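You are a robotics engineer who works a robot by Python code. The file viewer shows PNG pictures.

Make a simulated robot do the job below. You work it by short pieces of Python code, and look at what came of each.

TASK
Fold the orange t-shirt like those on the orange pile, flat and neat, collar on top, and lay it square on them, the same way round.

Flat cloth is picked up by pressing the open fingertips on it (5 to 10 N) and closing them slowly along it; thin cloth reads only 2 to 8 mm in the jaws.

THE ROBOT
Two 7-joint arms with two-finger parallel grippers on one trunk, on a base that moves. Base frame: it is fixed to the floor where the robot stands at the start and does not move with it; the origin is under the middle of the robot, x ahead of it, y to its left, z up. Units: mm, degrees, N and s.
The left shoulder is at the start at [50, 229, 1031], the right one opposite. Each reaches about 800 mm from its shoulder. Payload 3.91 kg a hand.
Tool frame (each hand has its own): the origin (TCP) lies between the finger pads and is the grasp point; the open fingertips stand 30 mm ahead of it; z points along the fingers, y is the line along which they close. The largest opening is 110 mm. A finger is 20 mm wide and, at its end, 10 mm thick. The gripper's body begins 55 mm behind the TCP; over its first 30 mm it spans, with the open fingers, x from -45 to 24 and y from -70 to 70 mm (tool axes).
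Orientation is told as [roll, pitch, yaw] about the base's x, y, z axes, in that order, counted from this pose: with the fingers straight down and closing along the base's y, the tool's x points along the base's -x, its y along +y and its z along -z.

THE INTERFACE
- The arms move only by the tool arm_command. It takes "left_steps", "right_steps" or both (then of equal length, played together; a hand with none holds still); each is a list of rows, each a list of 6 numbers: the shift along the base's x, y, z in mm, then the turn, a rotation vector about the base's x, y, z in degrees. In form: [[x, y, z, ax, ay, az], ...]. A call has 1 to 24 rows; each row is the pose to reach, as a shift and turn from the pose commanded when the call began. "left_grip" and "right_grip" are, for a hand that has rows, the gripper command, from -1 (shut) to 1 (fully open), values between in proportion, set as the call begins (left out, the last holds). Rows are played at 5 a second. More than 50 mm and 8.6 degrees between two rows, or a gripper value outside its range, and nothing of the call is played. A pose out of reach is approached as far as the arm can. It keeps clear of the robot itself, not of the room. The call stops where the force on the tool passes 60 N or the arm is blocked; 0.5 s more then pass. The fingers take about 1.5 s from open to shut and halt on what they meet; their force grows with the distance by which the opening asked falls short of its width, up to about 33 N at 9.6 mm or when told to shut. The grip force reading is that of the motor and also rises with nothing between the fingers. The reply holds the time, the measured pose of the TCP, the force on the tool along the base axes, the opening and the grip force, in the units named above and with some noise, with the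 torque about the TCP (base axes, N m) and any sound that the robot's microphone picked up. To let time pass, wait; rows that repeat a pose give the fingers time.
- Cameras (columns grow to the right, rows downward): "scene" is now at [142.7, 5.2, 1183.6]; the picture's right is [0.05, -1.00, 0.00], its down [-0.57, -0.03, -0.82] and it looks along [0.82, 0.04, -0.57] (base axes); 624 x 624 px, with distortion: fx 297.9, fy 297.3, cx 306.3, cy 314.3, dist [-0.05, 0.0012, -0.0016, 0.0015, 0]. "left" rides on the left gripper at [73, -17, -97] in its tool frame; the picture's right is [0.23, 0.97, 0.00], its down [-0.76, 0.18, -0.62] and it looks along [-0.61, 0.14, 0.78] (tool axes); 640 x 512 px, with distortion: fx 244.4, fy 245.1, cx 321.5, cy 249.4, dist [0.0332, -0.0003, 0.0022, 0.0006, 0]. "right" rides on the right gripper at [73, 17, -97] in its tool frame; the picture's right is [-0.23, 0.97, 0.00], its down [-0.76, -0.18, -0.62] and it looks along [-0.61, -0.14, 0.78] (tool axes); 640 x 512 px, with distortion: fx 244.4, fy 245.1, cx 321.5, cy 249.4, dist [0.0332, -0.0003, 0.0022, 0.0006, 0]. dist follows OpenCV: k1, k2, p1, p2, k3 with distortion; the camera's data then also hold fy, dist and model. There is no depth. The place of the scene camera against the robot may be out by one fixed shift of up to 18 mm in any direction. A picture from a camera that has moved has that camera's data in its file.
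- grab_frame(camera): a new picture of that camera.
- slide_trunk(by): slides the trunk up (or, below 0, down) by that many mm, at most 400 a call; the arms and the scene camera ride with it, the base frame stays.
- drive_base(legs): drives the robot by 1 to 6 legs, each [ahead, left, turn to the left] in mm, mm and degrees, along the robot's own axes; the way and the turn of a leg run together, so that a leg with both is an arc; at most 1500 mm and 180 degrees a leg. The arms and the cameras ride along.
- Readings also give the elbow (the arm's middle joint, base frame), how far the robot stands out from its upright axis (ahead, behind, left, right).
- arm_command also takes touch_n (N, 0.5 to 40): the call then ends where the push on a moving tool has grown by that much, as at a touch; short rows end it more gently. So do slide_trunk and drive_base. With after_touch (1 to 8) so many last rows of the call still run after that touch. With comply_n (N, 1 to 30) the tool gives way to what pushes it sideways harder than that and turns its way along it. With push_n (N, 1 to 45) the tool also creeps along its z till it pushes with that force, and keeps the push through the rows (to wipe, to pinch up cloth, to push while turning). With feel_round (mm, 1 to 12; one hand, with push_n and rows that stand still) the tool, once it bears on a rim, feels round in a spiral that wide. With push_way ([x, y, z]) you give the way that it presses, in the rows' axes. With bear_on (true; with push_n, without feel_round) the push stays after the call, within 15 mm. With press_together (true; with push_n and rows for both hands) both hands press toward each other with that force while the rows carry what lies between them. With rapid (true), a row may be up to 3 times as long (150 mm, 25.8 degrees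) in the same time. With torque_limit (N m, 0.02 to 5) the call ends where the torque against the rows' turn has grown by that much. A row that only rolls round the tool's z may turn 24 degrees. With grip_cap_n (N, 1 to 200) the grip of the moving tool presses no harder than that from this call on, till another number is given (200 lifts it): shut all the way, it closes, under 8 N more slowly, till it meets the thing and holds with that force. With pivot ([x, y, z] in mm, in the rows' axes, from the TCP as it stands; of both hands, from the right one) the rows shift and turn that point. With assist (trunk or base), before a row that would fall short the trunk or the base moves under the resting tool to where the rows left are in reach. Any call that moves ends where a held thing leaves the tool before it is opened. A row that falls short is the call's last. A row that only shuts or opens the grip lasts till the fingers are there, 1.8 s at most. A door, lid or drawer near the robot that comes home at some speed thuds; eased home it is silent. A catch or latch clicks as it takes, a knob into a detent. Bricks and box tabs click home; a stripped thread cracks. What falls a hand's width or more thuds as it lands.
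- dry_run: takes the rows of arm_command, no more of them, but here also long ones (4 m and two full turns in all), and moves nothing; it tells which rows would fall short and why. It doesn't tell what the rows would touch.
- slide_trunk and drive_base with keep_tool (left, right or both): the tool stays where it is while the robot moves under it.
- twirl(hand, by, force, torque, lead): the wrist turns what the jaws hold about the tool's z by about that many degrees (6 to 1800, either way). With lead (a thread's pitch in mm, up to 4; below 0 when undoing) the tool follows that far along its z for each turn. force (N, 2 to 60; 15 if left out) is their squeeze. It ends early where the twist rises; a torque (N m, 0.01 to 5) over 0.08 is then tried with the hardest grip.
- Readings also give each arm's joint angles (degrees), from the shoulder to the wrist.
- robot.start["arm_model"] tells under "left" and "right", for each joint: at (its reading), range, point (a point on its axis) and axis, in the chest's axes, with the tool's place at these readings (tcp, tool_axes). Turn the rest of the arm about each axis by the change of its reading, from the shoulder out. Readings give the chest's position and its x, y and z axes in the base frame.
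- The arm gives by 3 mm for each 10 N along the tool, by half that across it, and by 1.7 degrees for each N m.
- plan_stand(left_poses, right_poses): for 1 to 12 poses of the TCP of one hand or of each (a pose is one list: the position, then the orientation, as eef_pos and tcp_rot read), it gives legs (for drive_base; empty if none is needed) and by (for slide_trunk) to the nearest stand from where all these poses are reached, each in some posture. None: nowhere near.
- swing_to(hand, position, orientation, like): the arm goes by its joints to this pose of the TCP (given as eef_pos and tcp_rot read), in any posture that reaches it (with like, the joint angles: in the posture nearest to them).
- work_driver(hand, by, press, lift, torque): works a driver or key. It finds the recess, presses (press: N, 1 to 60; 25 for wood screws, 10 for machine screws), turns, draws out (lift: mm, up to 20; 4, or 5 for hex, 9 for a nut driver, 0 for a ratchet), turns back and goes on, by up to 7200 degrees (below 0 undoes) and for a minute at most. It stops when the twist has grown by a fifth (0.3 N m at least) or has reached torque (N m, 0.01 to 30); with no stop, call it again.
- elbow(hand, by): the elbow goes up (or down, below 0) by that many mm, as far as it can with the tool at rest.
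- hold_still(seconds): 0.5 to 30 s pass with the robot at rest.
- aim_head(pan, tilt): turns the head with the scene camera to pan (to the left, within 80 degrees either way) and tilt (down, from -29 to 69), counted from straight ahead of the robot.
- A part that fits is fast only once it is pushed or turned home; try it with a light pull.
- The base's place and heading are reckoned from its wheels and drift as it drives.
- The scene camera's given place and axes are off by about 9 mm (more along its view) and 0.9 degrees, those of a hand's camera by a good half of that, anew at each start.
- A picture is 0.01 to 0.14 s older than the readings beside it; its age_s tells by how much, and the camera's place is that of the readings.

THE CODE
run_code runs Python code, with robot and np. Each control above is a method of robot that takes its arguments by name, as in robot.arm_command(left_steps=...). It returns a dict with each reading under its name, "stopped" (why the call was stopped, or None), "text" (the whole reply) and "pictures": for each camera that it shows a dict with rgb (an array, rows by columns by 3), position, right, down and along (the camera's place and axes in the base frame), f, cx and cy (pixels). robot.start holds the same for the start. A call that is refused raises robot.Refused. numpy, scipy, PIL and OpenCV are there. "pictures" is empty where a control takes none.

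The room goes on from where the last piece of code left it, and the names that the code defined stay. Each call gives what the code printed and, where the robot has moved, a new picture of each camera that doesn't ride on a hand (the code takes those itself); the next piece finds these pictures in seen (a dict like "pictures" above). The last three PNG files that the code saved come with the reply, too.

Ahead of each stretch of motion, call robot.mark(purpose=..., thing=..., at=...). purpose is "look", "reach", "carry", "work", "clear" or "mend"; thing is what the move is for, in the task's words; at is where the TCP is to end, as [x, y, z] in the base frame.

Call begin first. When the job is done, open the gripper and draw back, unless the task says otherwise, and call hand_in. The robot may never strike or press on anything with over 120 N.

Request:
begin()

```text
The code runs in /workdir/runs/start0.
time_s: 0.0
left_eef_pos: [380.1, 173.8, 1073.1]
left_tcp_rot: [0.1, -0.5, 0.4]
left_ft_force: [0.0, 0.0, 0.0]
left_torque: [0.0, 0.0, 0.0]
left_width: 109.9
left_gripper_force: 0.2
left_joint angles: [139.2, 41.5, -107.9, 104.3, -52.0, 97.1, -120.2]
left_elbow: [214.0, 420.0, 1211.7]
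right_eef_pos: [328.0, -129.8, 1040.3]
right_tcp_rot: [-0.1, -0.3, -0.1]
right_ft_force: [0.0, 0.0, 0.0]
right_torque: [0.0, 0.0, 0.0]
right_width: 109.9
right_gripper_force: 0.0
right_joint angles: [127.6, 40.5, -92.1, 116.4, -54.6, 97.1, -102.3]
right_elbow: [246.8, -414.9, 1181.8]
trunk travel left (down, up): [-251.0, 252.0]
robot x, y, heading: [-2.7, 1.1, 0.1]
stands out: [430.0, 300.0, 490.0, 470.0]
chest position: [-0.3, -0.0, 1030.7]
chest axes: [[1.0, 0.0, 0.0], [0.0, 1.0, 0.0], [0.0, 0.0, 1.0]]
head pan, tilt: [2.6, 34.8]
at 0 s; pictures: scene
```

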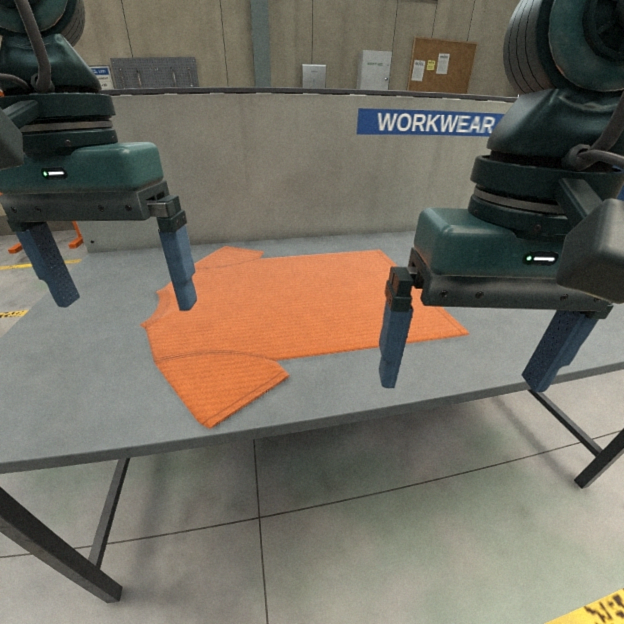

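```python
import numpy as np, cv2
from PIL import Image
print(robot.start.keys())
for k,v in robot.start.items():
    if k not in ('pictures','text'): print(k, v)
def save(p,name,scale=1):
    im=Image.fromarray(p['rgb'])
    if scale!=1: im=im.resize((int(im.width*scale),int(im.height*scale)),Image.LANCZOS)
    im.save(name)
for c in ['left','right','scene']:
    r=robot.grab_frame(camera=c)
    p=r['pictures'][c]
    print(c,{k:v for k,v in p.items() if k!='rgb'})
    save(p,c+'.png',1.5)
```

```text
dict_keys(['stopped', 'text', 'time_s', 'left_eef_pos', 'left_tcp_rot', 'left_ft_force', 'left_torque', 'left_width', 'left_gripper_force', 'left_joint angles', 'left_elbow', 'right_eef_pos', 'right_tcp_rot', 'right_ft_force', 'right_torque', 'right_width', 'right_gripper_force', 'right_joint angles', 'right_elbow', 'trunk travel left (down, up)', 'robot x, y, heading', 'stands out', 'chest position', 'chest axes', 'head pan, tilt', 'pictures', 'arm_model'])
stopped None
time_s 0.0
left_eef_pos [380.1, 173.8, 1073.1]
left_tcp_rot [0.1, -0.5, 0.4]
left_ft_force [0.0, 0.0, 0.0]
left_torque [0.0, 0.0, 0.0]
left_width 109.9
left_gripper_force 0.2
left_joint angles [139.2, 41.5, -107.9, 104.3, -52.0, 97.1, -120.2]
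left_elbow [214.0, 420.0, 1211.7]
right_eef_pos [328.0, -129.8, 1040.3]
right_tcp_rot [-0.1, -0.3, -0.1]
right_ft_force [0.0, 0.0, 0.0]
right_torque [0.0, 0.0, 0.0]
right_width 109.9
right_gripper_force 0.0
right_joint angles [127.6, 40.5, -92.1, 116.4, -54.6, 97.1, -102.3]
right_elbow [246.8, -414.9, 1181.8]
trunk travel left (down, up) [-251.0, 252.0]
robot x, y, heading [-2.7, 1.1, 0.1]
stands out [430.0, 300.0, 490.0, 470.0]
chest position [-0.3, -0.0, 1030.7]
chest axes [[1.0, 0.0, 0.0], [0.0, 1.0, 0.0], [0.0, 0.0, 1.0]]
head pan, tilt [2.6, 34.8]
arm_model {'left': {'at': [139.24, 41.53, -107.94, 104.3, -51.97, 97.14, -120.21], 'range': [[-66.0, 170.0], [-23.0, 147.0], [-147.0, 147.0], [2.0, 144.0], [-164.0, 164.0], [-115.0, 115.0], [-172.0, 172.0]], 'point': [[50.0, 164.6, 0.0], [50.0, 229.0, 0.0], [95.5, 290.7, 52.7], [214.4, 420.3, 181.3], [275.5, 347.6, 206.0], [378.4, 173.4, 232.1], [378.9, 173.5, 177.1]], 'axis': [[0.0, -1.0, 0.0], [-0.7575, 0.0, 0.6529], [-0.4888, -0.663, -0.5671], [0.5873, 0.2306, -0.7758], [-0.5045, 0.8539, -0.128], [0.8604, 0.5096, 0.0086], [-0.0094, -0.0012, 1.0]], 'slides': [False, False, False, False, False, False, False], 'tcp': [380.2, 173.7, 42.1], 'tool_axes': [[-0.9999, -0.0074, -0.0094], [-0.0074, 1.0, 0.0011], [0.0094, 0.0012, -1.0]]}, 'right': {'at': [127.64, 40.54, -92.13, 116.38, -54.63, 97.11, -102.34], 'range': [[-66.0, 170.0], [-23.0, 147.0], [-147.0, 147.0], [2.0, 144.0], [-164.0, 164.0], [-115.0, 115.0], [-172.0, 172.0]], 'point': [[50.0, -164.6, 0.0], [50.0, -229.0, 0.0], [106.0, -289.4, 43.2], [247.3, -415.3, 151.2], [283.4, -327.2, 174.6], [327.0, -129.5, 199.6], [327.3, -129.6, 144.6]], 'axis': [[0.0, -1.0, 0.0], [0.6107, 0.0, -0.7919], [0.6018, -0.65, 0.4641], [-0.5912, 0.0282, 0.8061], [0.2138, 0.9691, 0.1229], [-0.9764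, 0.216, -0.0055], [0.0052, -0.002, -1.0]], 'slides': [False, False, False, False, False, False, False], 'tcp': [328.0, -129.8, 9.6], 'tool_axes': [[-1.0, 0.0024, -0.0052], [0.0025, 1.0, -0.002], [0.0052, -0.002, -1.0]]}}
left {'position': array([ 305.4,  154.9, 1170.2]), 'right': array([-0.2351,  0.9719, -0.0014]), 'down': array([0.7547, 0.1835, 0.6299]), 'along': array([ 0.6124,  0.147 , -0.7767]), 'f': 244.4, 'cx': 321.5, 'cy': 249.4, 'fy': 245.1, 'dist': array([ 0.0332, -0.0003,  0.0022,  0.0006,  0.    ]), 'model': 'radial', 'age_s': 0.031}
right {'position': array([ 255.4, -111. , 1136.7]), 'right': array([ 0.2289,  0.9735, -0.0015]), 'down': array([ 0.7585, -0.1774,  0.627 ]), 'along': array([ 0.6101, -0.1447, -0.779 ]), 'f': 244.4, 'cx': 321.5, 'cy': 249.4, 'fy': 245.1, 'dist': array([ 0.0332, -0.0003,  0.0022,  0.0006,  0.    ]), 'model': 'radial', 'age_s': 0.025}
scene {'position': array([ 142.7,    5.2, 1183.6]), 'right': array([ 0.0459, -0.9989,  0.    ]), 'down': array([-0.5703, -0.0262, -0.821 ]), 'along': array([ 0.8202,  0.0377, -0.5709]), 'f': 297.9, 'cx': 306.3, 'cy': 314.3, 'fy': 297.3, 'dist': array([-0.05  ,  0.0012, -0.0016,  0.0015,  0.    ]), 'model': 'radial', 'age_s': 0.033}
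at 0 s; pictures: left.png, right.png, scene.png
```

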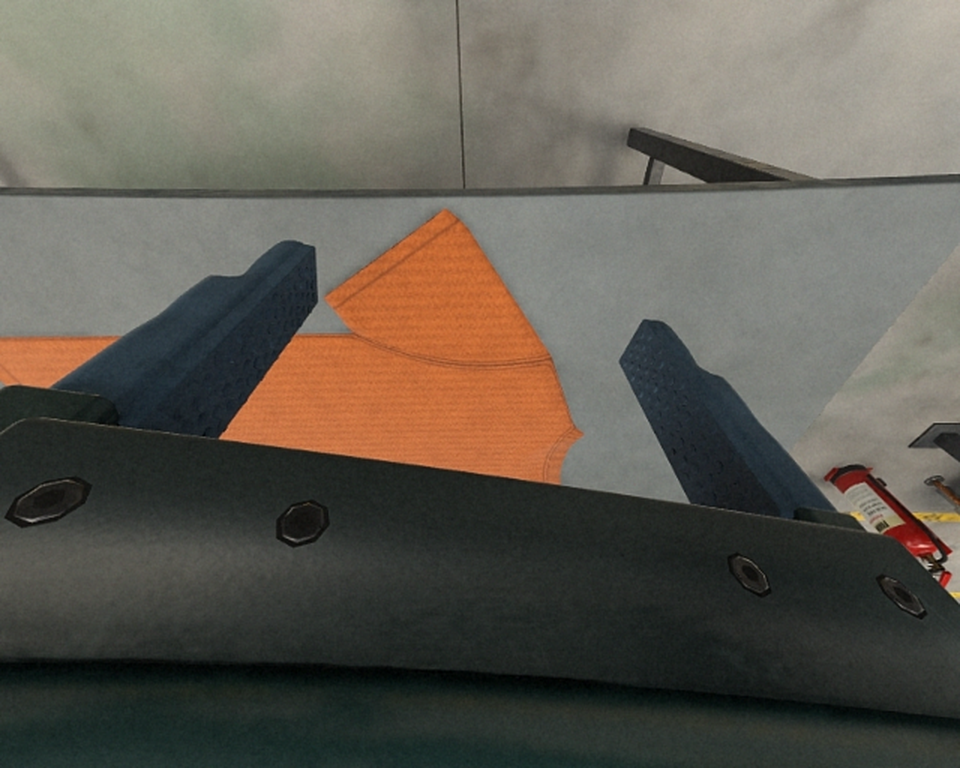

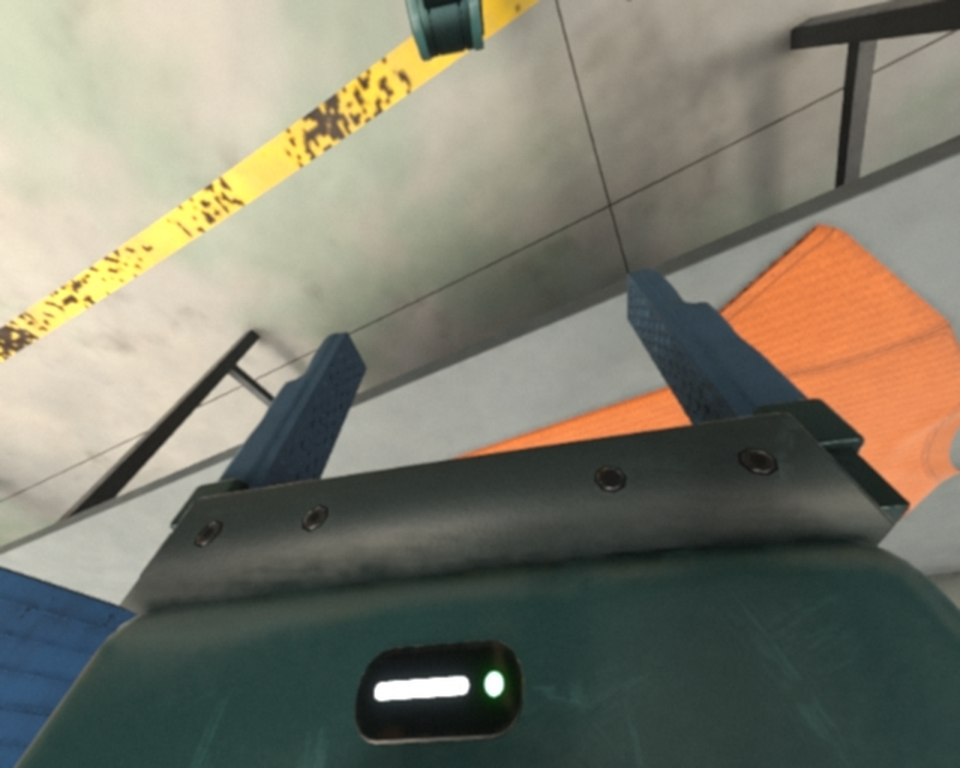

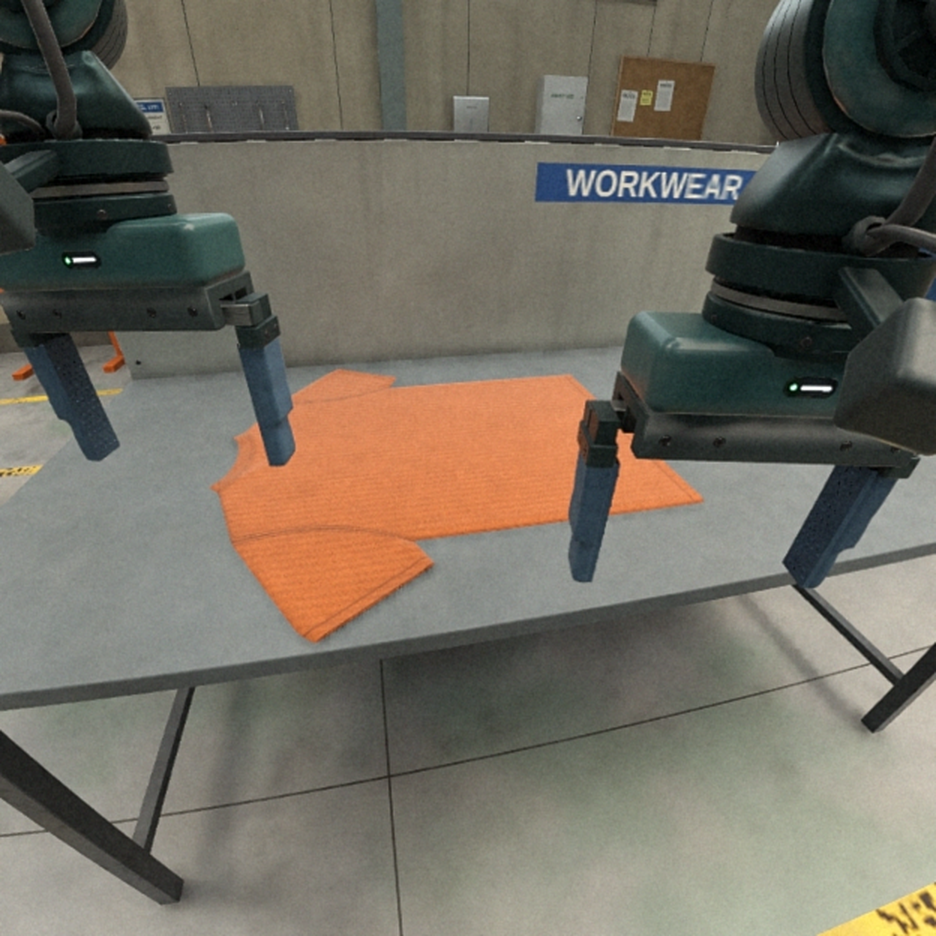

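```python
P0={c:robot.grab_frame(camera=c)['pictures'][c] for c in ['left','right','scene']}
robot.mark(purpose="look",thing="orange pile",at=[328,-130,1040])
r=robot.aim_head(pan=-45,tilt=35)
print(r['text'])
p=robot.grab_frame(camera='scene')['pictures']['scene']; P1=p
print({k:v for k,v in p.items() if k!='rgb'})
save(p,'scene.png',1.5)
```

```text
time_s: 1.6
left_eef_pos: [380.1, 173.8, 1073.1]
left_tcp_rot: [0.1, -0.5, 0.4]
left_ft_force: [0.0, 0.0, 0.0]
left_torque: [0.01, 0.0, 0.0]
left_width: 109.9
left_gripper_force: 0.0
left_joint angles: [139.2, 41.5, -107.9, 104.3, -52.0, 97.1, -120.2]
left_elbow: [214.0, 420.0, 1211.7]
right_eef_pos: [328.0, -129.8, 1040.3]
right_tcp_rot: [-0.1, -0.3, -0.1]
right_ft_force: [0.0, -0.2, -0.1]
right_torque: [0.03, -0.01, -0.01]
right_width: 109.9
right_gripper_force: 0.1
right_joint angles: [127.6, 40.5, -92.1, 116.4, -54.6, 97.1, -102.3]
right_elbow: [246.8, -414.9, 1181.8]
trunk travel left (down, up): [-251.0, 252.0]
robot x, y, heading: [-2.7, 1.1, 0.1]
stands out: [430.0, 300.0, 490.0, 470.0]
chest position: [-0.3, -0.0, 1030.7]
chest axes: [[1.0, 0.0, 0.0], [0.0, 1.0, 0.0], [0.0, 0.0, 1.0]]
head pan, tilt: [-45.0, 35.0]
{'position': array([ 109.5,  -80. , 1183.2]), 'right': array([-0.7069, -0.7073,  0.    ]), 'down': array([-0.4058,  0.4056, -0.819 ]), 'along': array([ 0.5793, -0.579 , -0.5738]), 'f': 297.9, 'cx': 306.3, 'cy': 314.3, 'fy': 297.3, 'dist': array([-0.05  ,  0.0012, -0.0016,  0.0015,  0.    ]), 'model': 'radial', 'age_s': 0.043}
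at 2 s; pictures: scene, scene.png
```

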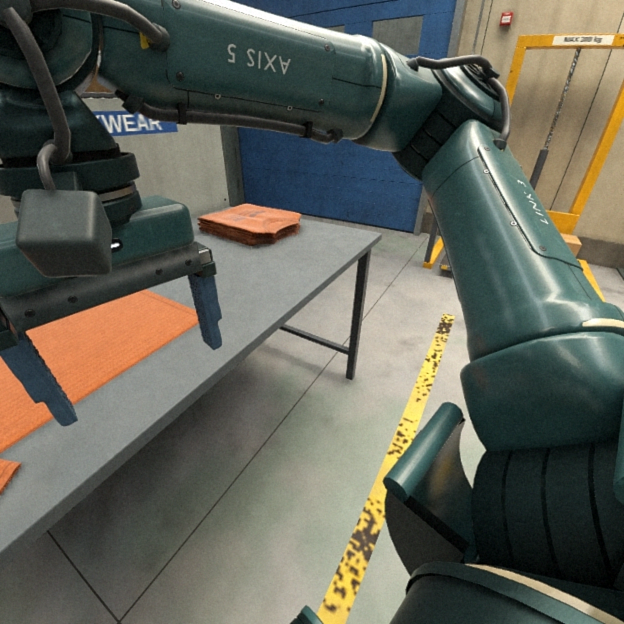

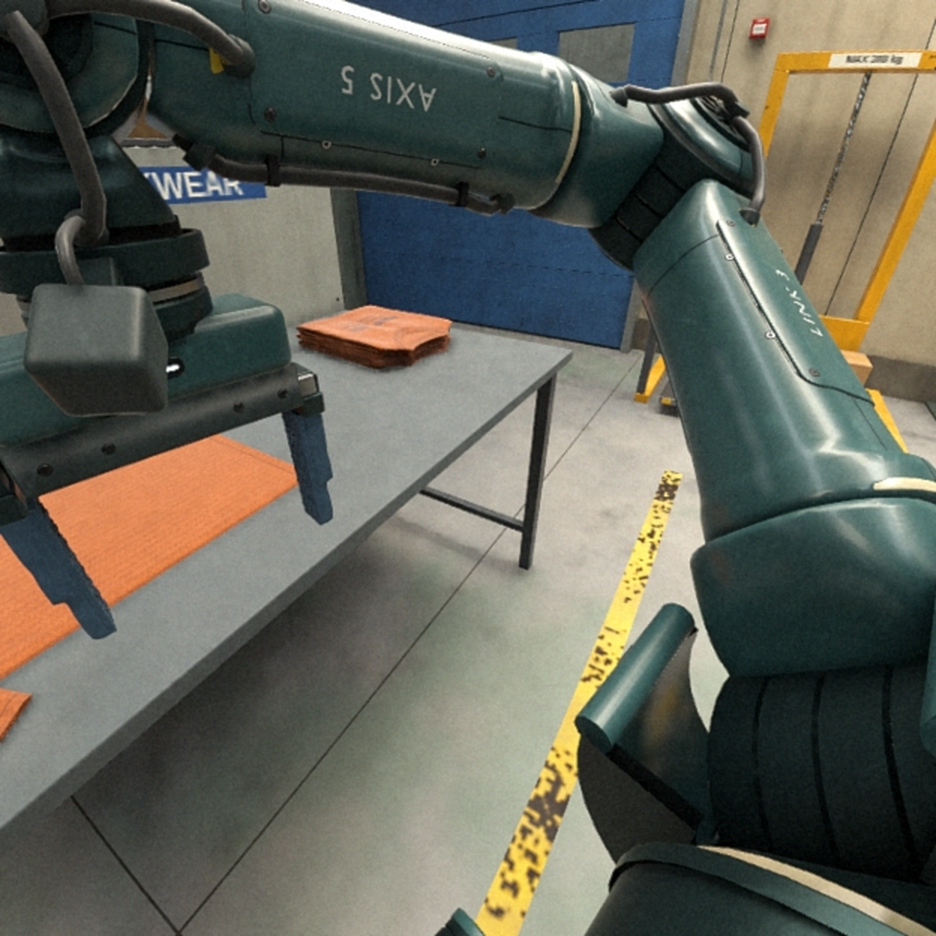

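```python
def K(p): return np.array([[p['f'],0,p['cx']],[0,p.get('fy',p['f']),p['cy']],[0,0,1.]])
def Rm(p): return np.array([p['right'],p['down'],p['along']],float)
def ray(p,uv):
    uv=np.array(uv,float).reshape(-1,1,2)
    n=cv2.undistortPointsIter(uv,K(p),np.array(p['dist'],float),None,None,(cv2.TERM_CRITERIA_COUNT|cv2.TERM_CRITERIA_EPS,50,1e-9)).reshape(-1,2)
    d=np.c_[n,np.ones(len(n))]@Rm(p)
    return d/np.linalg.norm(d,axis=1,keepdims=True)
def onz(p,uv,z):
    d=ray(p,uv); o=np.array(p['position'],float)
    return o+d*((z-o[2])/d[:,2:3])
def proj(p,X):
    X=np.array(X,float).reshape(-1,3)
    c=(X-np.array(p['position']))@Rm(p).T
    uv,_=cv2.projectPoints(c.reshape(-1,1,3),np.zeros(3),np.zeros(3),K(p),np.array(p['dist'],float))
    return uv.reshape(-1,2)
def tri(obs):
    A=np.zeros((3,3));b=np.zeros(3)
    for p,uv in obs:
        d=ray(p,uv)[0];M=np.eye(3)-np.outer(d,d);A+=M;b+=M@np.array(p['position'])
    X=np.linalg.solve(A,b)
    return X,[np.round(proj(p,X)[0]-uv,1) for p,uv in obs]
def ortho(p,z,x0,x1,y0,y1,s=1.0,grid=100,frame=None):
    # picture: up = +x, left = +y
    xs=np.arange(x1,x0,-1/s); ys=np.arange(y1,y0,-1/s)
    Y,X=np.meshgrid(ys,xs)
    W=np.stack([X,Y,np.full_like(X,z)],-1).reshape(-1,3)
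    if frame is not None: W=frame(W)
    c=(W-np.array(p['position']))@Rm(p).T
    n=c[:,:2]/c[:,2:3]; k=p['dist']; r2=(n**2).sum(1)
    rad=1+k[0]*r2+k[1]*r2**2
    xd=n[:,0]*rad+2*k[2]*n[:,0]*n[:,1]+k[3]*(r2+2*n[:,0]**2)
    yd=n[:,1]*rad+k[2]*(r2+2*n[:,1]**2)+2*k[3]*n[:,0]*n[:,1]
    u=xd*p['f']+p['cx']; v=yd*p.get('fy',p['f'])+p['cy']
    bad=(c[:,2]<=0)|(r2>4.5); u[bad]=-10;v[bad]=-10
    im=cv2.remap(p['rgb'],u.reshape(X.shape).astype(np.float32),v.reshape(X.shape).astype(np.float32),cv2.INTER_CUBIC)
    im=np.ascontiguousarray(im)
    if grid:
        ov=im.copy()
        for gx in np.arange(np.ceil(x0/grid)*grid,x1,grid):
            r=int(round((x1-gx)*s)); cv2.line(ov,(0,r),(im.shape[1],r),(255,255,255),1)
        for gy in np.arange(np.ceil(y0/grid)*grid,y1,grid):
            cc=int(round((y1-gy)*s)); cv2.line(ov,(cc,0),(cc,im.shape[0]),(255,255,255),1)
        im=cv2.addWeighted(ov,0.3,im,0.7,0)
        for gx in np.arange(np.ceil(x0/grid)*grid,x1,grid):
            r=int(round((x1-gx)*s)); cv2.putText(im,str(int(gx)),(2,r-2),0,0.4,(255,255,0),1)
        for gy in np.arange(np.ceil(y0/grid)*grid,y1,grid):
            cc=int(round((y1-gy)*s)); cv2.putText(im,str(int(gy)),(cc+2,12),0,0.4,(255,255,0),1)
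    return im
def crop(p,u0,v0,u1,v1,s,name):
    im=Image.fromarray(p['rgb'][v0:v1,u0:u1]).resize(((u1-u0)*s,(v1-v0)*s),Image.BICUBIC); im.save(name)
print(tri([(P0['scene'],(209,427.5)),(P0['left'],(298.5,139)),(P0['right'],(550,150))]))
print(tri([(P0['scene'],(289,376)),(P0['left'],(217,199))]))
print(tri([(P0['scene'],(141,325)),(P0['left'],(389,289))]))
print(tri([(P0['scene'],(469,333)),(P1,(199,323))]))
crop(P1,180,185,320,265,7,'a.png')
```

```text
(array([409.33587738, 152.20761564, 800.84900877]), [array([ 8. , -8.4]), array([4.4, 1.7]), array([  3.9, -12.1])])
(array([511.09323095,  44.51388703, 811.60894444]), [array([ 4.4, -7.5]), array([ 6.3, -7.2])])
(array([708.92519927, 433.71844309, 751.94897648]), [array([ 3.5, -2.7]), array([ 3.3, -2.5])])
(array([ 511.45944043, -231.04030638,  895.31764544]), [array([-0.4,  2. ]), array([-0.6, -1.8])])
at 2 s; pictures: a.png
```

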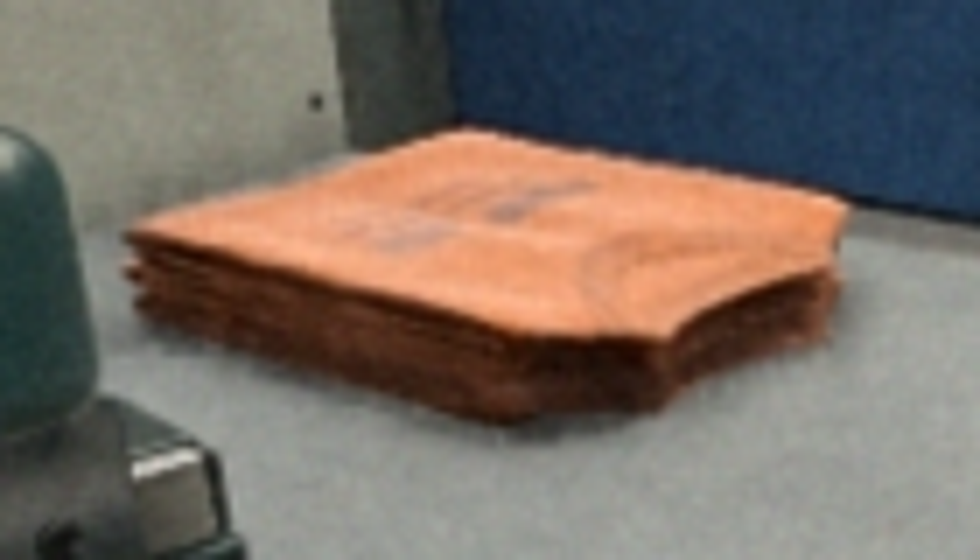

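```python
from scipy.spatial.transform import Rotation as Rot
R0=np.diag([-1.,1,-1])
def Rtool(rpy): return Rot.from_euler('xyz',rpy,degrees=True).as_matrix()@R0
def tips(pos,rpy,w):
    R=Rtool(rpy); out=[]
    for s in (-1,1):
        for dx in (-10,10):
            for dy in (0,10):
                out.append(np.array(pos)+R@np.array([dx,s*(w/2+dy),30]))
    return np.array(out)
st=robot.start
def draw(p,pts,box,s,name):
    u0,v0,u1,v1=box
    im=np.array(Image.fromarray(p['rgb'][v0:v1,u0:u1]).resize(((u1-u0)*s,(v1-v0)*s),Image.BICUBIC))
    for u,v in proj(p,pts):
        cv2.circle(im,(int((u-u0+.5)*s),int((v-v0+.5)*s)),2,(0,255,0),-1)
    if name: Image.fromarray(im).save(name)
    return im
T=np.r_[tips(st['left_eef_pos'],st['left_tcp_rot'],110),tips(st['right_eef_pos'],st['right_tcp_rot'],110)]
draw(P0['scene'],T,(20,240,240,340),5,'a.png')
draw(P0['scene'],T,(350,320,590,420),5,'b.png')
draw(P1,T,(10,300,250,450),5,'c.png')
print(proj(P0['scene'],T).round(1)); print(proj(P1,T[8:]).round(1))
```

```text
[[201.4 284.4]
 [211.4 284.6]
 [194.4 295.2]
 [204.9 295.4]
 [ 95.8 282.6]
 [ 86.8 282.5]
 [ 83.3 292.9]
 [ 73.8 292.8]
 [534.7 354.9]
 [545.8 355.1]
 [548.2 371.5]
 [559.9 371.6]
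 [409.1 352.1]
 [397.5 351.8]
 [414.8 368.8]
 [402.4 368.4]]
[[217.7 320.5]
 [226.4 316.4]
 [228.9 329.5]
 [237.7 325. ]
 [ 98.  378.1]
 [ 84.5 384.6]
 [105.5 392.5]
 [ 91.4 399.7]]
at 2 s; pictures: a.png, b.png, c.png
```

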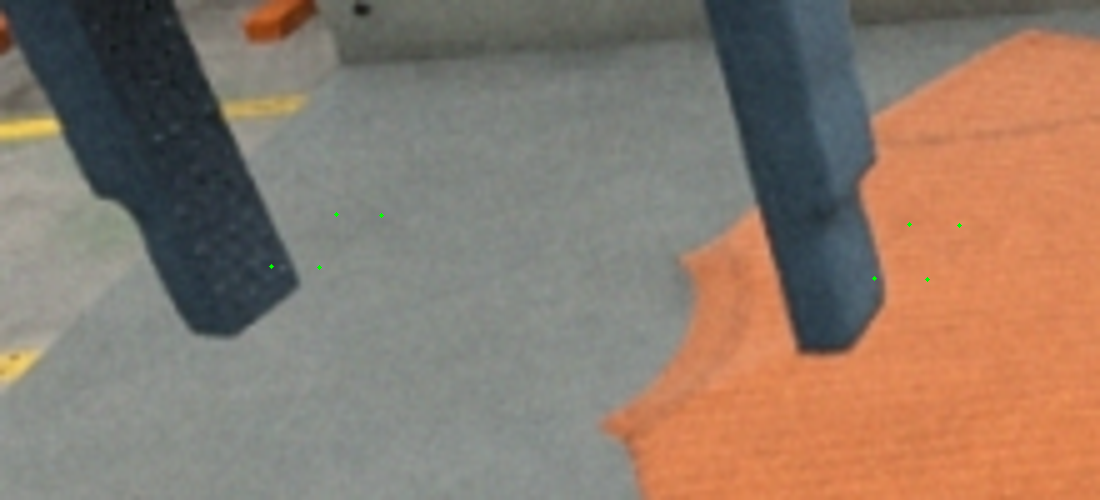

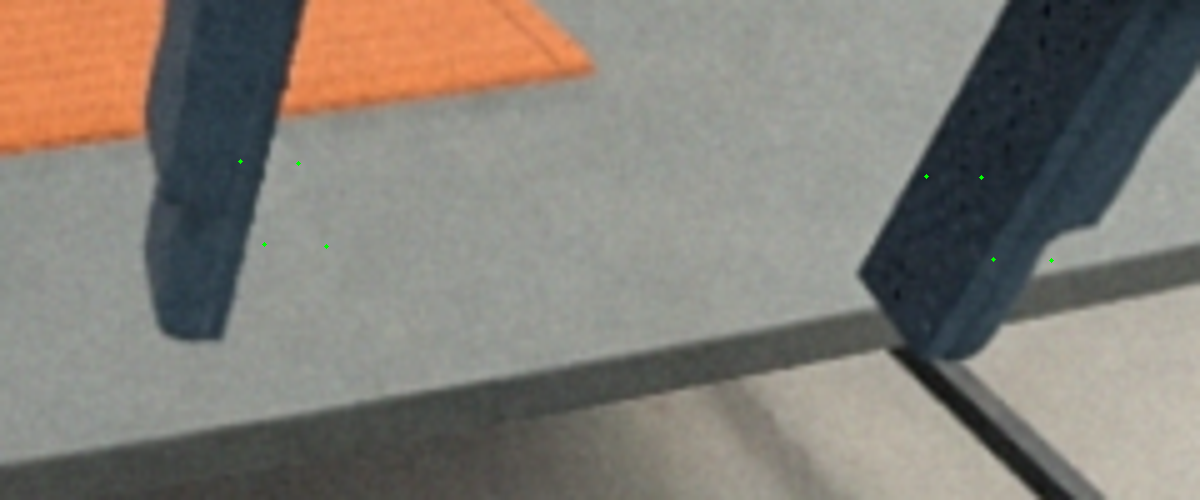

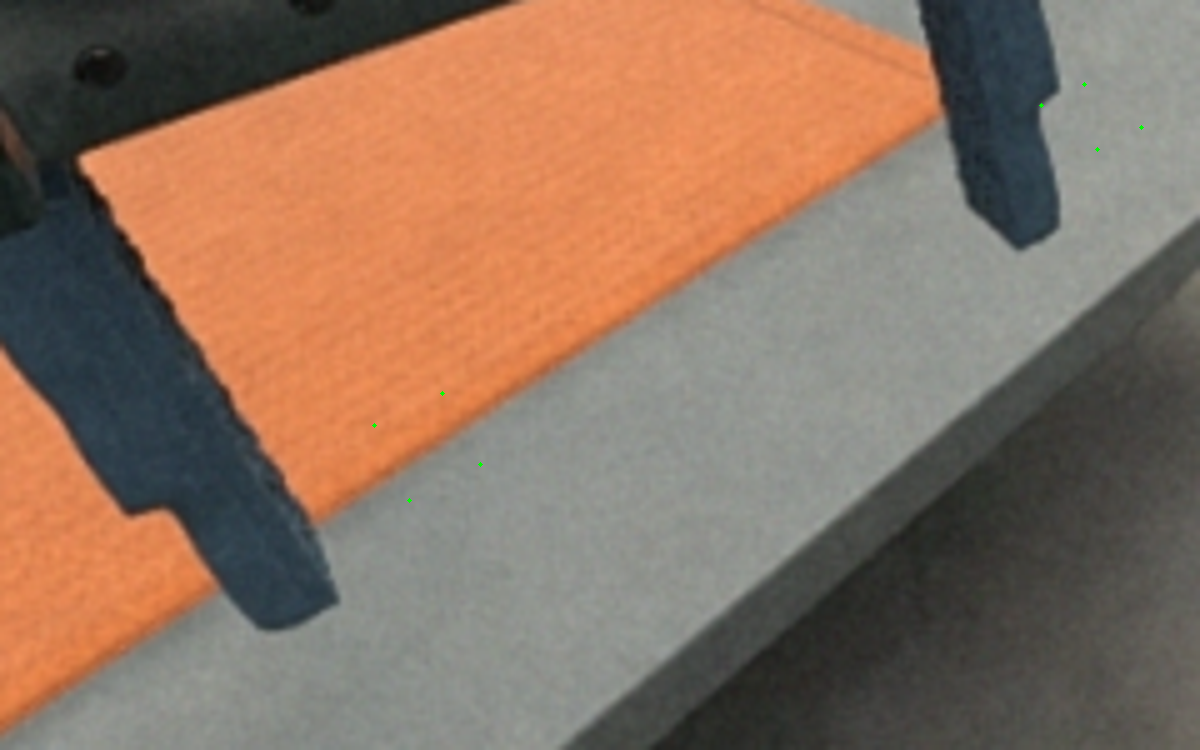

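```python
def cropg(p,box,s,name=None,step=10):
    u0,v0,u1,v1=box
    im=np.array(Image.fromarray(p['rgb'][v0:v1,u0:u1]).resize(((u1-u0)*s,(v1-v0)*s),Image.BICUBIC))
    for u in range((u0//step+1)*step,u1,step):
        x=int((u-u0+.5)*s); cv2.line(im,(x,0),(x,6),(255,255,0),1)
        if u%(2*step)==0: cv2.putText(im,str(u),(x-12,18),0,0.4,(255,255,0),1)
    for v in range((v0//step+1)*step,v1,step):
        y=int((v-v0+.5)*s); cv2.line(im,(0,y),(6,y),(255,255,0),1)
        if v%(2*step)==0: cv2.putText(im,str(v),(8,y+4),0,0.4,(255,255,0),1)
    if name: Image.fromarray(im).save(name)
    return im
def omask(rgb):
    f=cv2.GaussianBlur(rgb.astype(np.float32),(0,0),0.6)
    return ((f[...,0]-f[...,2])/(f.sum(-1)+30))
cropg(P0['scene'],(130,235,330,440),5,'a.png')
cropg(P0['left'],(170,120,450,330),4,'b.png')
cropg(P0['right'],(200,130,640,340),3,'c.png')
print(proj(P0['left'],T[:8]).round(1)); print(proj(P0['right'],T[8:]).round(1))
```

```text
[[229.1 211.9]
 [211.4 208.4]
 [229.  180.3]
 [209.7 176.1]
 [401.  245.6]
 [415.1 248.4]
 [415.1 220.1]
 [430.3 223.3]]
[[240.3 244.3]
 [226.1 247.1]
 [226.  218.4]
 [210.6 221.6]
 [414.3 210.4]
 [432.3 206.8]
 [414.5 178.2]
 [434.2 173.9]]
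at 2 s; pictures: a.png, b.png, c.png
```

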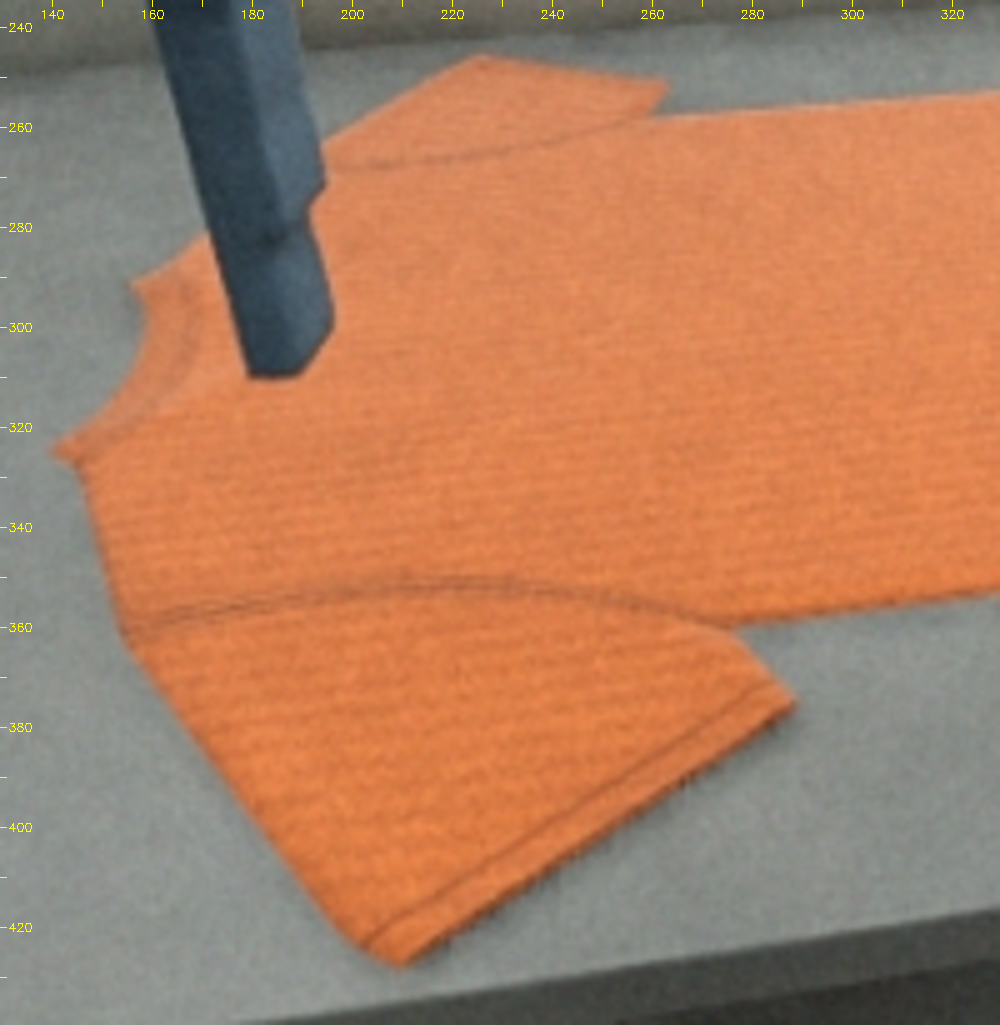

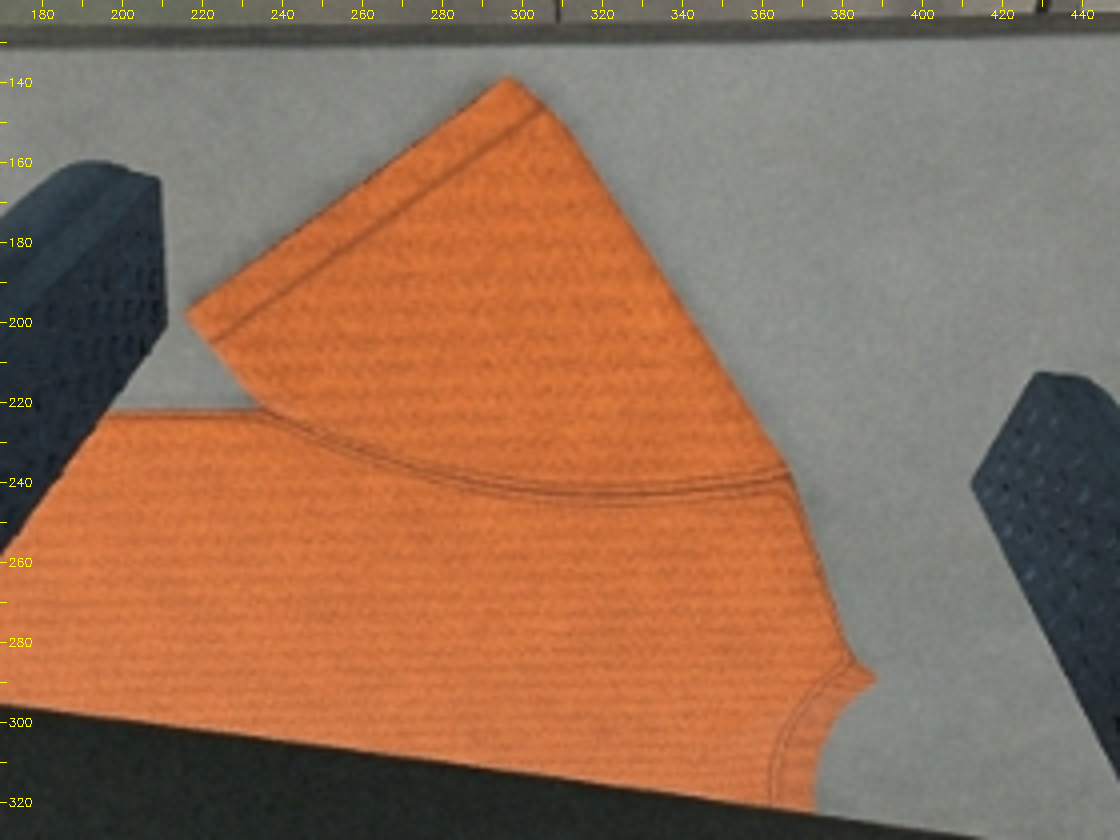

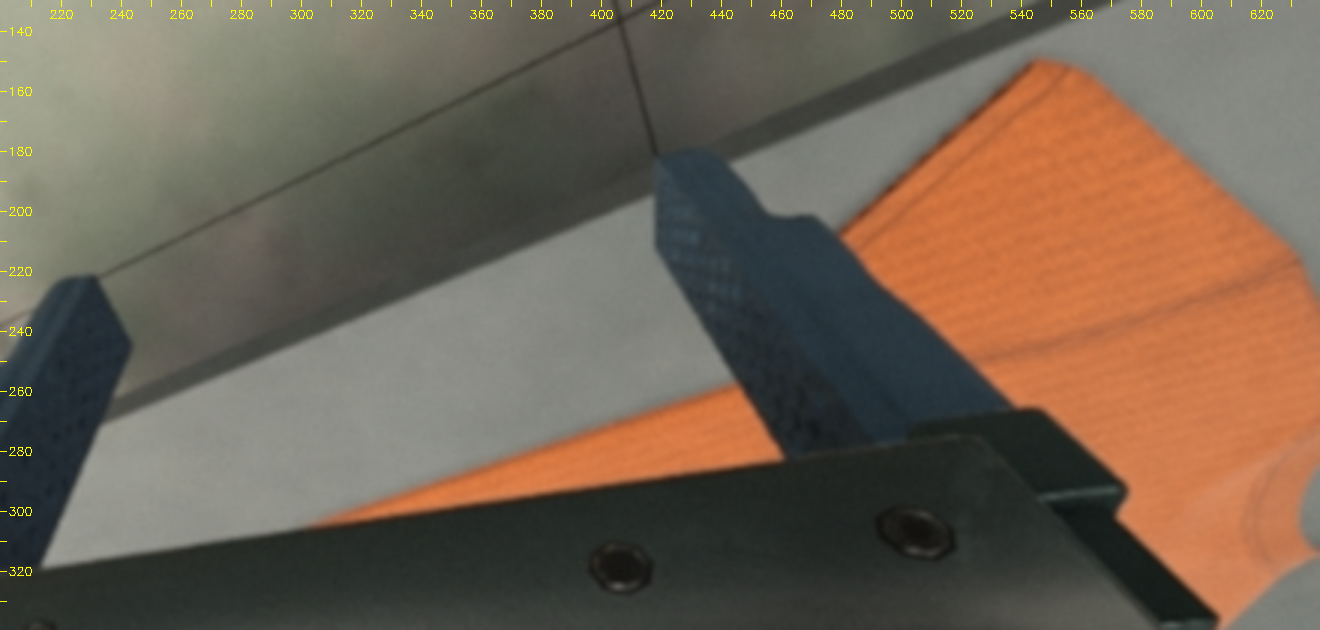

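```python
from scipy.optimize import least_squares
def corr(p,cam,x):
    i={'scene':0,'left':6,'right':12}[cam]
    R=Rm(p); U,_,Vt=np.linalg.svd(R); R=U@Vt
    q=dict(p)
    pos=np.array(p['position'],float)+x[i:i+3]@R
    if cam=='scene': pos=pos+x[18:21]
    R2=Rot.from_rotvec(np.radians(x[i+3:i+6])).as_matrix()@R
    q['position']=pos; q['right'],q['down'],q['along']=R2
    return q
fobs=[('scene',P0['scene'],4,(79.1,296.1)),('scene',P0['scene'],6,(66.1,306.9)),('scene',P0['scene'],2,(179.1,309.9)),
('scene',P0['scene'],8,(521.3,374.1)),('scene',P0['scene'],10,(533.9,390.9)),('scene',P0['scene'],14,(393.9,387.3)),
('scene',P1,8,(203.1,340.5)),('scene',P1,10,(213.5,349.5)),('scene',P1,14,(77.1,419.7)),
('left',P0['left'],0,(211,201.5)),('left',P0['left'],2,(209.5,164)),('left',P0['left'],4,(412.3,240.5)),('left',P0['left'],6,(428.5,212.5)),
('right',P0['right'],8,(243.5,245)),('right',P0['right'],10,(231.5,221.5)),('right',P0['right'],12,(418,211.5)),('right',P0['right'],14,(418.5,182))]
# points: (z kind, obs)
pts=[('t',[('scene',P0['scene'],(209.8,428)),('left',P0['left'],(296.5,138.2)),('right',P0['right'],(545,149))]),
('t',[('scene',P0['scene'],(289,375.3)),('left',P0['left'],(215.7,198))]),
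('t',[('scene',P0['scene'],(139.5,324.8)),('left',P0['left'],(389,289))]),
('t',[('scene',P0['scene'],(154,360.5)),('left',P0['left'],(367,237.5)),('right',P0['right'],(633,216))]),
('t',[('scene',P0['scene'],(275,360)),('left',P0['left'],(234,222))]),
('t',[('scene',P0['scene'],(155,291.5)),('right',P0['right'],(640,314))]),
('t',[('scene',P0['scene'],(468.7,333.3)),('scene',P1,(199.5,322))]),
('f',[('scene',P0['scene'],(259,517)),('right',P0['right'],(406.5,137)),('scene',P1,(119,621))]),
]
def resid(v,show=False):
    x=v[:21]; zt=v[21]; hs=v[22:28].reshape(2,3); out=[]
    for cam,p,i,uv in fobs:
        X=T[i]+(hs[i//8] if cam=='scene' else 0)
        e=proj(corr(p,cam,x),X)[0]-uv; out+=list(e/1.0)
        if show: print(cam,i,e.round(1))
    for j,(k,obs) in enumerate(pts):
        X=np.r_[v[28+2*j:30+2*j],zt if k=='t' else 0]
        for cam,p,uv in obs:
            XX=X-(hs[0] if cam=='left' else hs[1] if cam=='right' else 0)
            e=proj(corr(p,cam,x),XX)[0]-uv; out+=list(e/1.0)
            if show: print(j,X.round(0),cam,e.round(1))
    out+=list(x/np.r_[6,6,12,.6,.6,.6,4,4,10,.4,.4,.4,4,4,10,.4,.4,.4,10,10,10])+list(hs.ravel()/2)
    return np.array(out)
v0=np.r_[np.zeros(21),780,np.zeros(6),np.concatenate([onz(o[0][1],o[0][2],780 if k=='t' else 0)[0,:2] for k,o in pts])]
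s=least_squares(resid,v0); resid(s.x,True); CAL=s.x[:21]
cov=np.linalg.inv(s.jac.T@s.jac)
print(s.x[:28].round(1)); print(np.sqrt(np.diag(cov))[:28].round(1))
```

```text
scene 4 [0.6 0. ]
scene 6 [-0.3  0.1]
scene 2 [-0.9  0.1]
scene 8 [ 0.  -1.1]
scene 10 [0.7 0.2]
scene 14 [0.9 0.6]
scene 8 [-1.2 -0.4]
scene 10 [-0.7  0.6]
scene 14 [0.3 0.4]
left 0 [0.6 0.8]
left 2 [-0.1 -0.4]
left 4 [-0.9  1.1]
left 6 [ 0.3 -1. ]
right 8 [1.1 0.9]
right 10 [-0.6 -1.2]
right 12 [-0.5  1.3]
right 14 [-0.4 -0.8]
0 [414. 144. 809.] scene [ 0.2 -0.5]
0 [414. 144. 809.] left [-0.7 -0.6]
0 [414. 144. 809.] right [0.9 0.4]
1 [529.  39. 809.] scene [-0.  -0.6]
1 [529.  39. 809.] left [ 0.  -0.4]
2 [662. 384. 809.] scene [0.1 0.1]
2 [662. 384. 809.] left [0.1 0.1]
3 [549. 294. 809.] scene [0.5 0.9]
3 [549. 294. 809.] left [0.2 1. ]
3 [549. 294. 809.] right [-0.  -0.3]
4 [567.  68. 809.] scene [ 0.6 -0.4]
4 [567.  68. 809.] left [ 0.6 -0.4]
5 [814. 423. 809.] scene [ 0.  -0.3]
5 [814. 423. 809.] right [-0.  -0.2]
6 [ 662. -318.  809.] scene [-4.4  1.3]
6 [ 662. -318.  809.] scene [ 4.  -2.6]
7 [613. 181.   0.] scene [ 0.8 -0.4]
7 [613. 181.   0.] right [-0.7 -0.2]
7 [613. 181.   0.] scene [-0.6  0.6]
[ 7.300e+00 -2.100e+00  5.100e+00 -1.400e+00  2.000e-01  1.000e-01
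  4.000e-01  2.000e+00  2.100e+01 -1.000e-01 -2.000e-01 -2.000e-01
 -3.000e+00 -4.000e-01 -1.400e+00 -3.000e-01 -2.000e-01  1.000e-01
  5.700e+00 -8.300e+00  2.900e+00  8.087e+02 -2.000e-01 -3.300e+00
  1.000e-01 -0.000e+00  3.600e+00 -1.000e-01]
[1.9 4.7 3.5 0.2 0.2 0.2 0.8 0.7 0.6 0.3 0.3 0.2 0.6 0.7 0.8 0.2 0.2 0.2
 2.1 2.3 5.9 3.5 1.6 1.6 1.5 1.6 1.6 1.5]
at 2 s; pictures: none, as the robot has not moved
```

```python
pts.pop(6)
v0=np.r_[np.zeros(21),780,np.zeros(6),np.concatenate([onz(o[0][1],o[0][2],780 if k=='t' else 0)[0,:2] for k,o in pts])]
s=least_squares(resid,v0); CAL=s.x[:21]; np.set_printoptions(suppress=True,precision=2,linewidth=150)
print(s.x[:28], s.cost); ZT=s.x[21]
S0=corr(P0['scene'],'scene',CAL); S1=corr(P1,'scene',CAL)
Image.fromarray(ortho(S0,ZT,300,1400,-600,700,0.9)).save('a.png')
Image.fromarray(ortho(S1,ZT,400,1600,-1400,0,0.8)).save('b.png')
Image.fromarray(ortho(S1,ZT+50,700,1400,-1150,-450,1.4)).save('c.png')
```

```text
[  4.38  -2.35   4.48  -1.25  -0.05   0.38   0.37   1.84  21.    -0.01  -0.18  -0.19  -2.03  -0.16  -0.97  -0.39   0.12   0.21   5.66 -10.47   3.58
 802.51   0.14  -2.6   -0.89  -0.37   3.02   0.82] 19.141129324276463
at 2 s; pictures: a.png, b.png, c.png
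```

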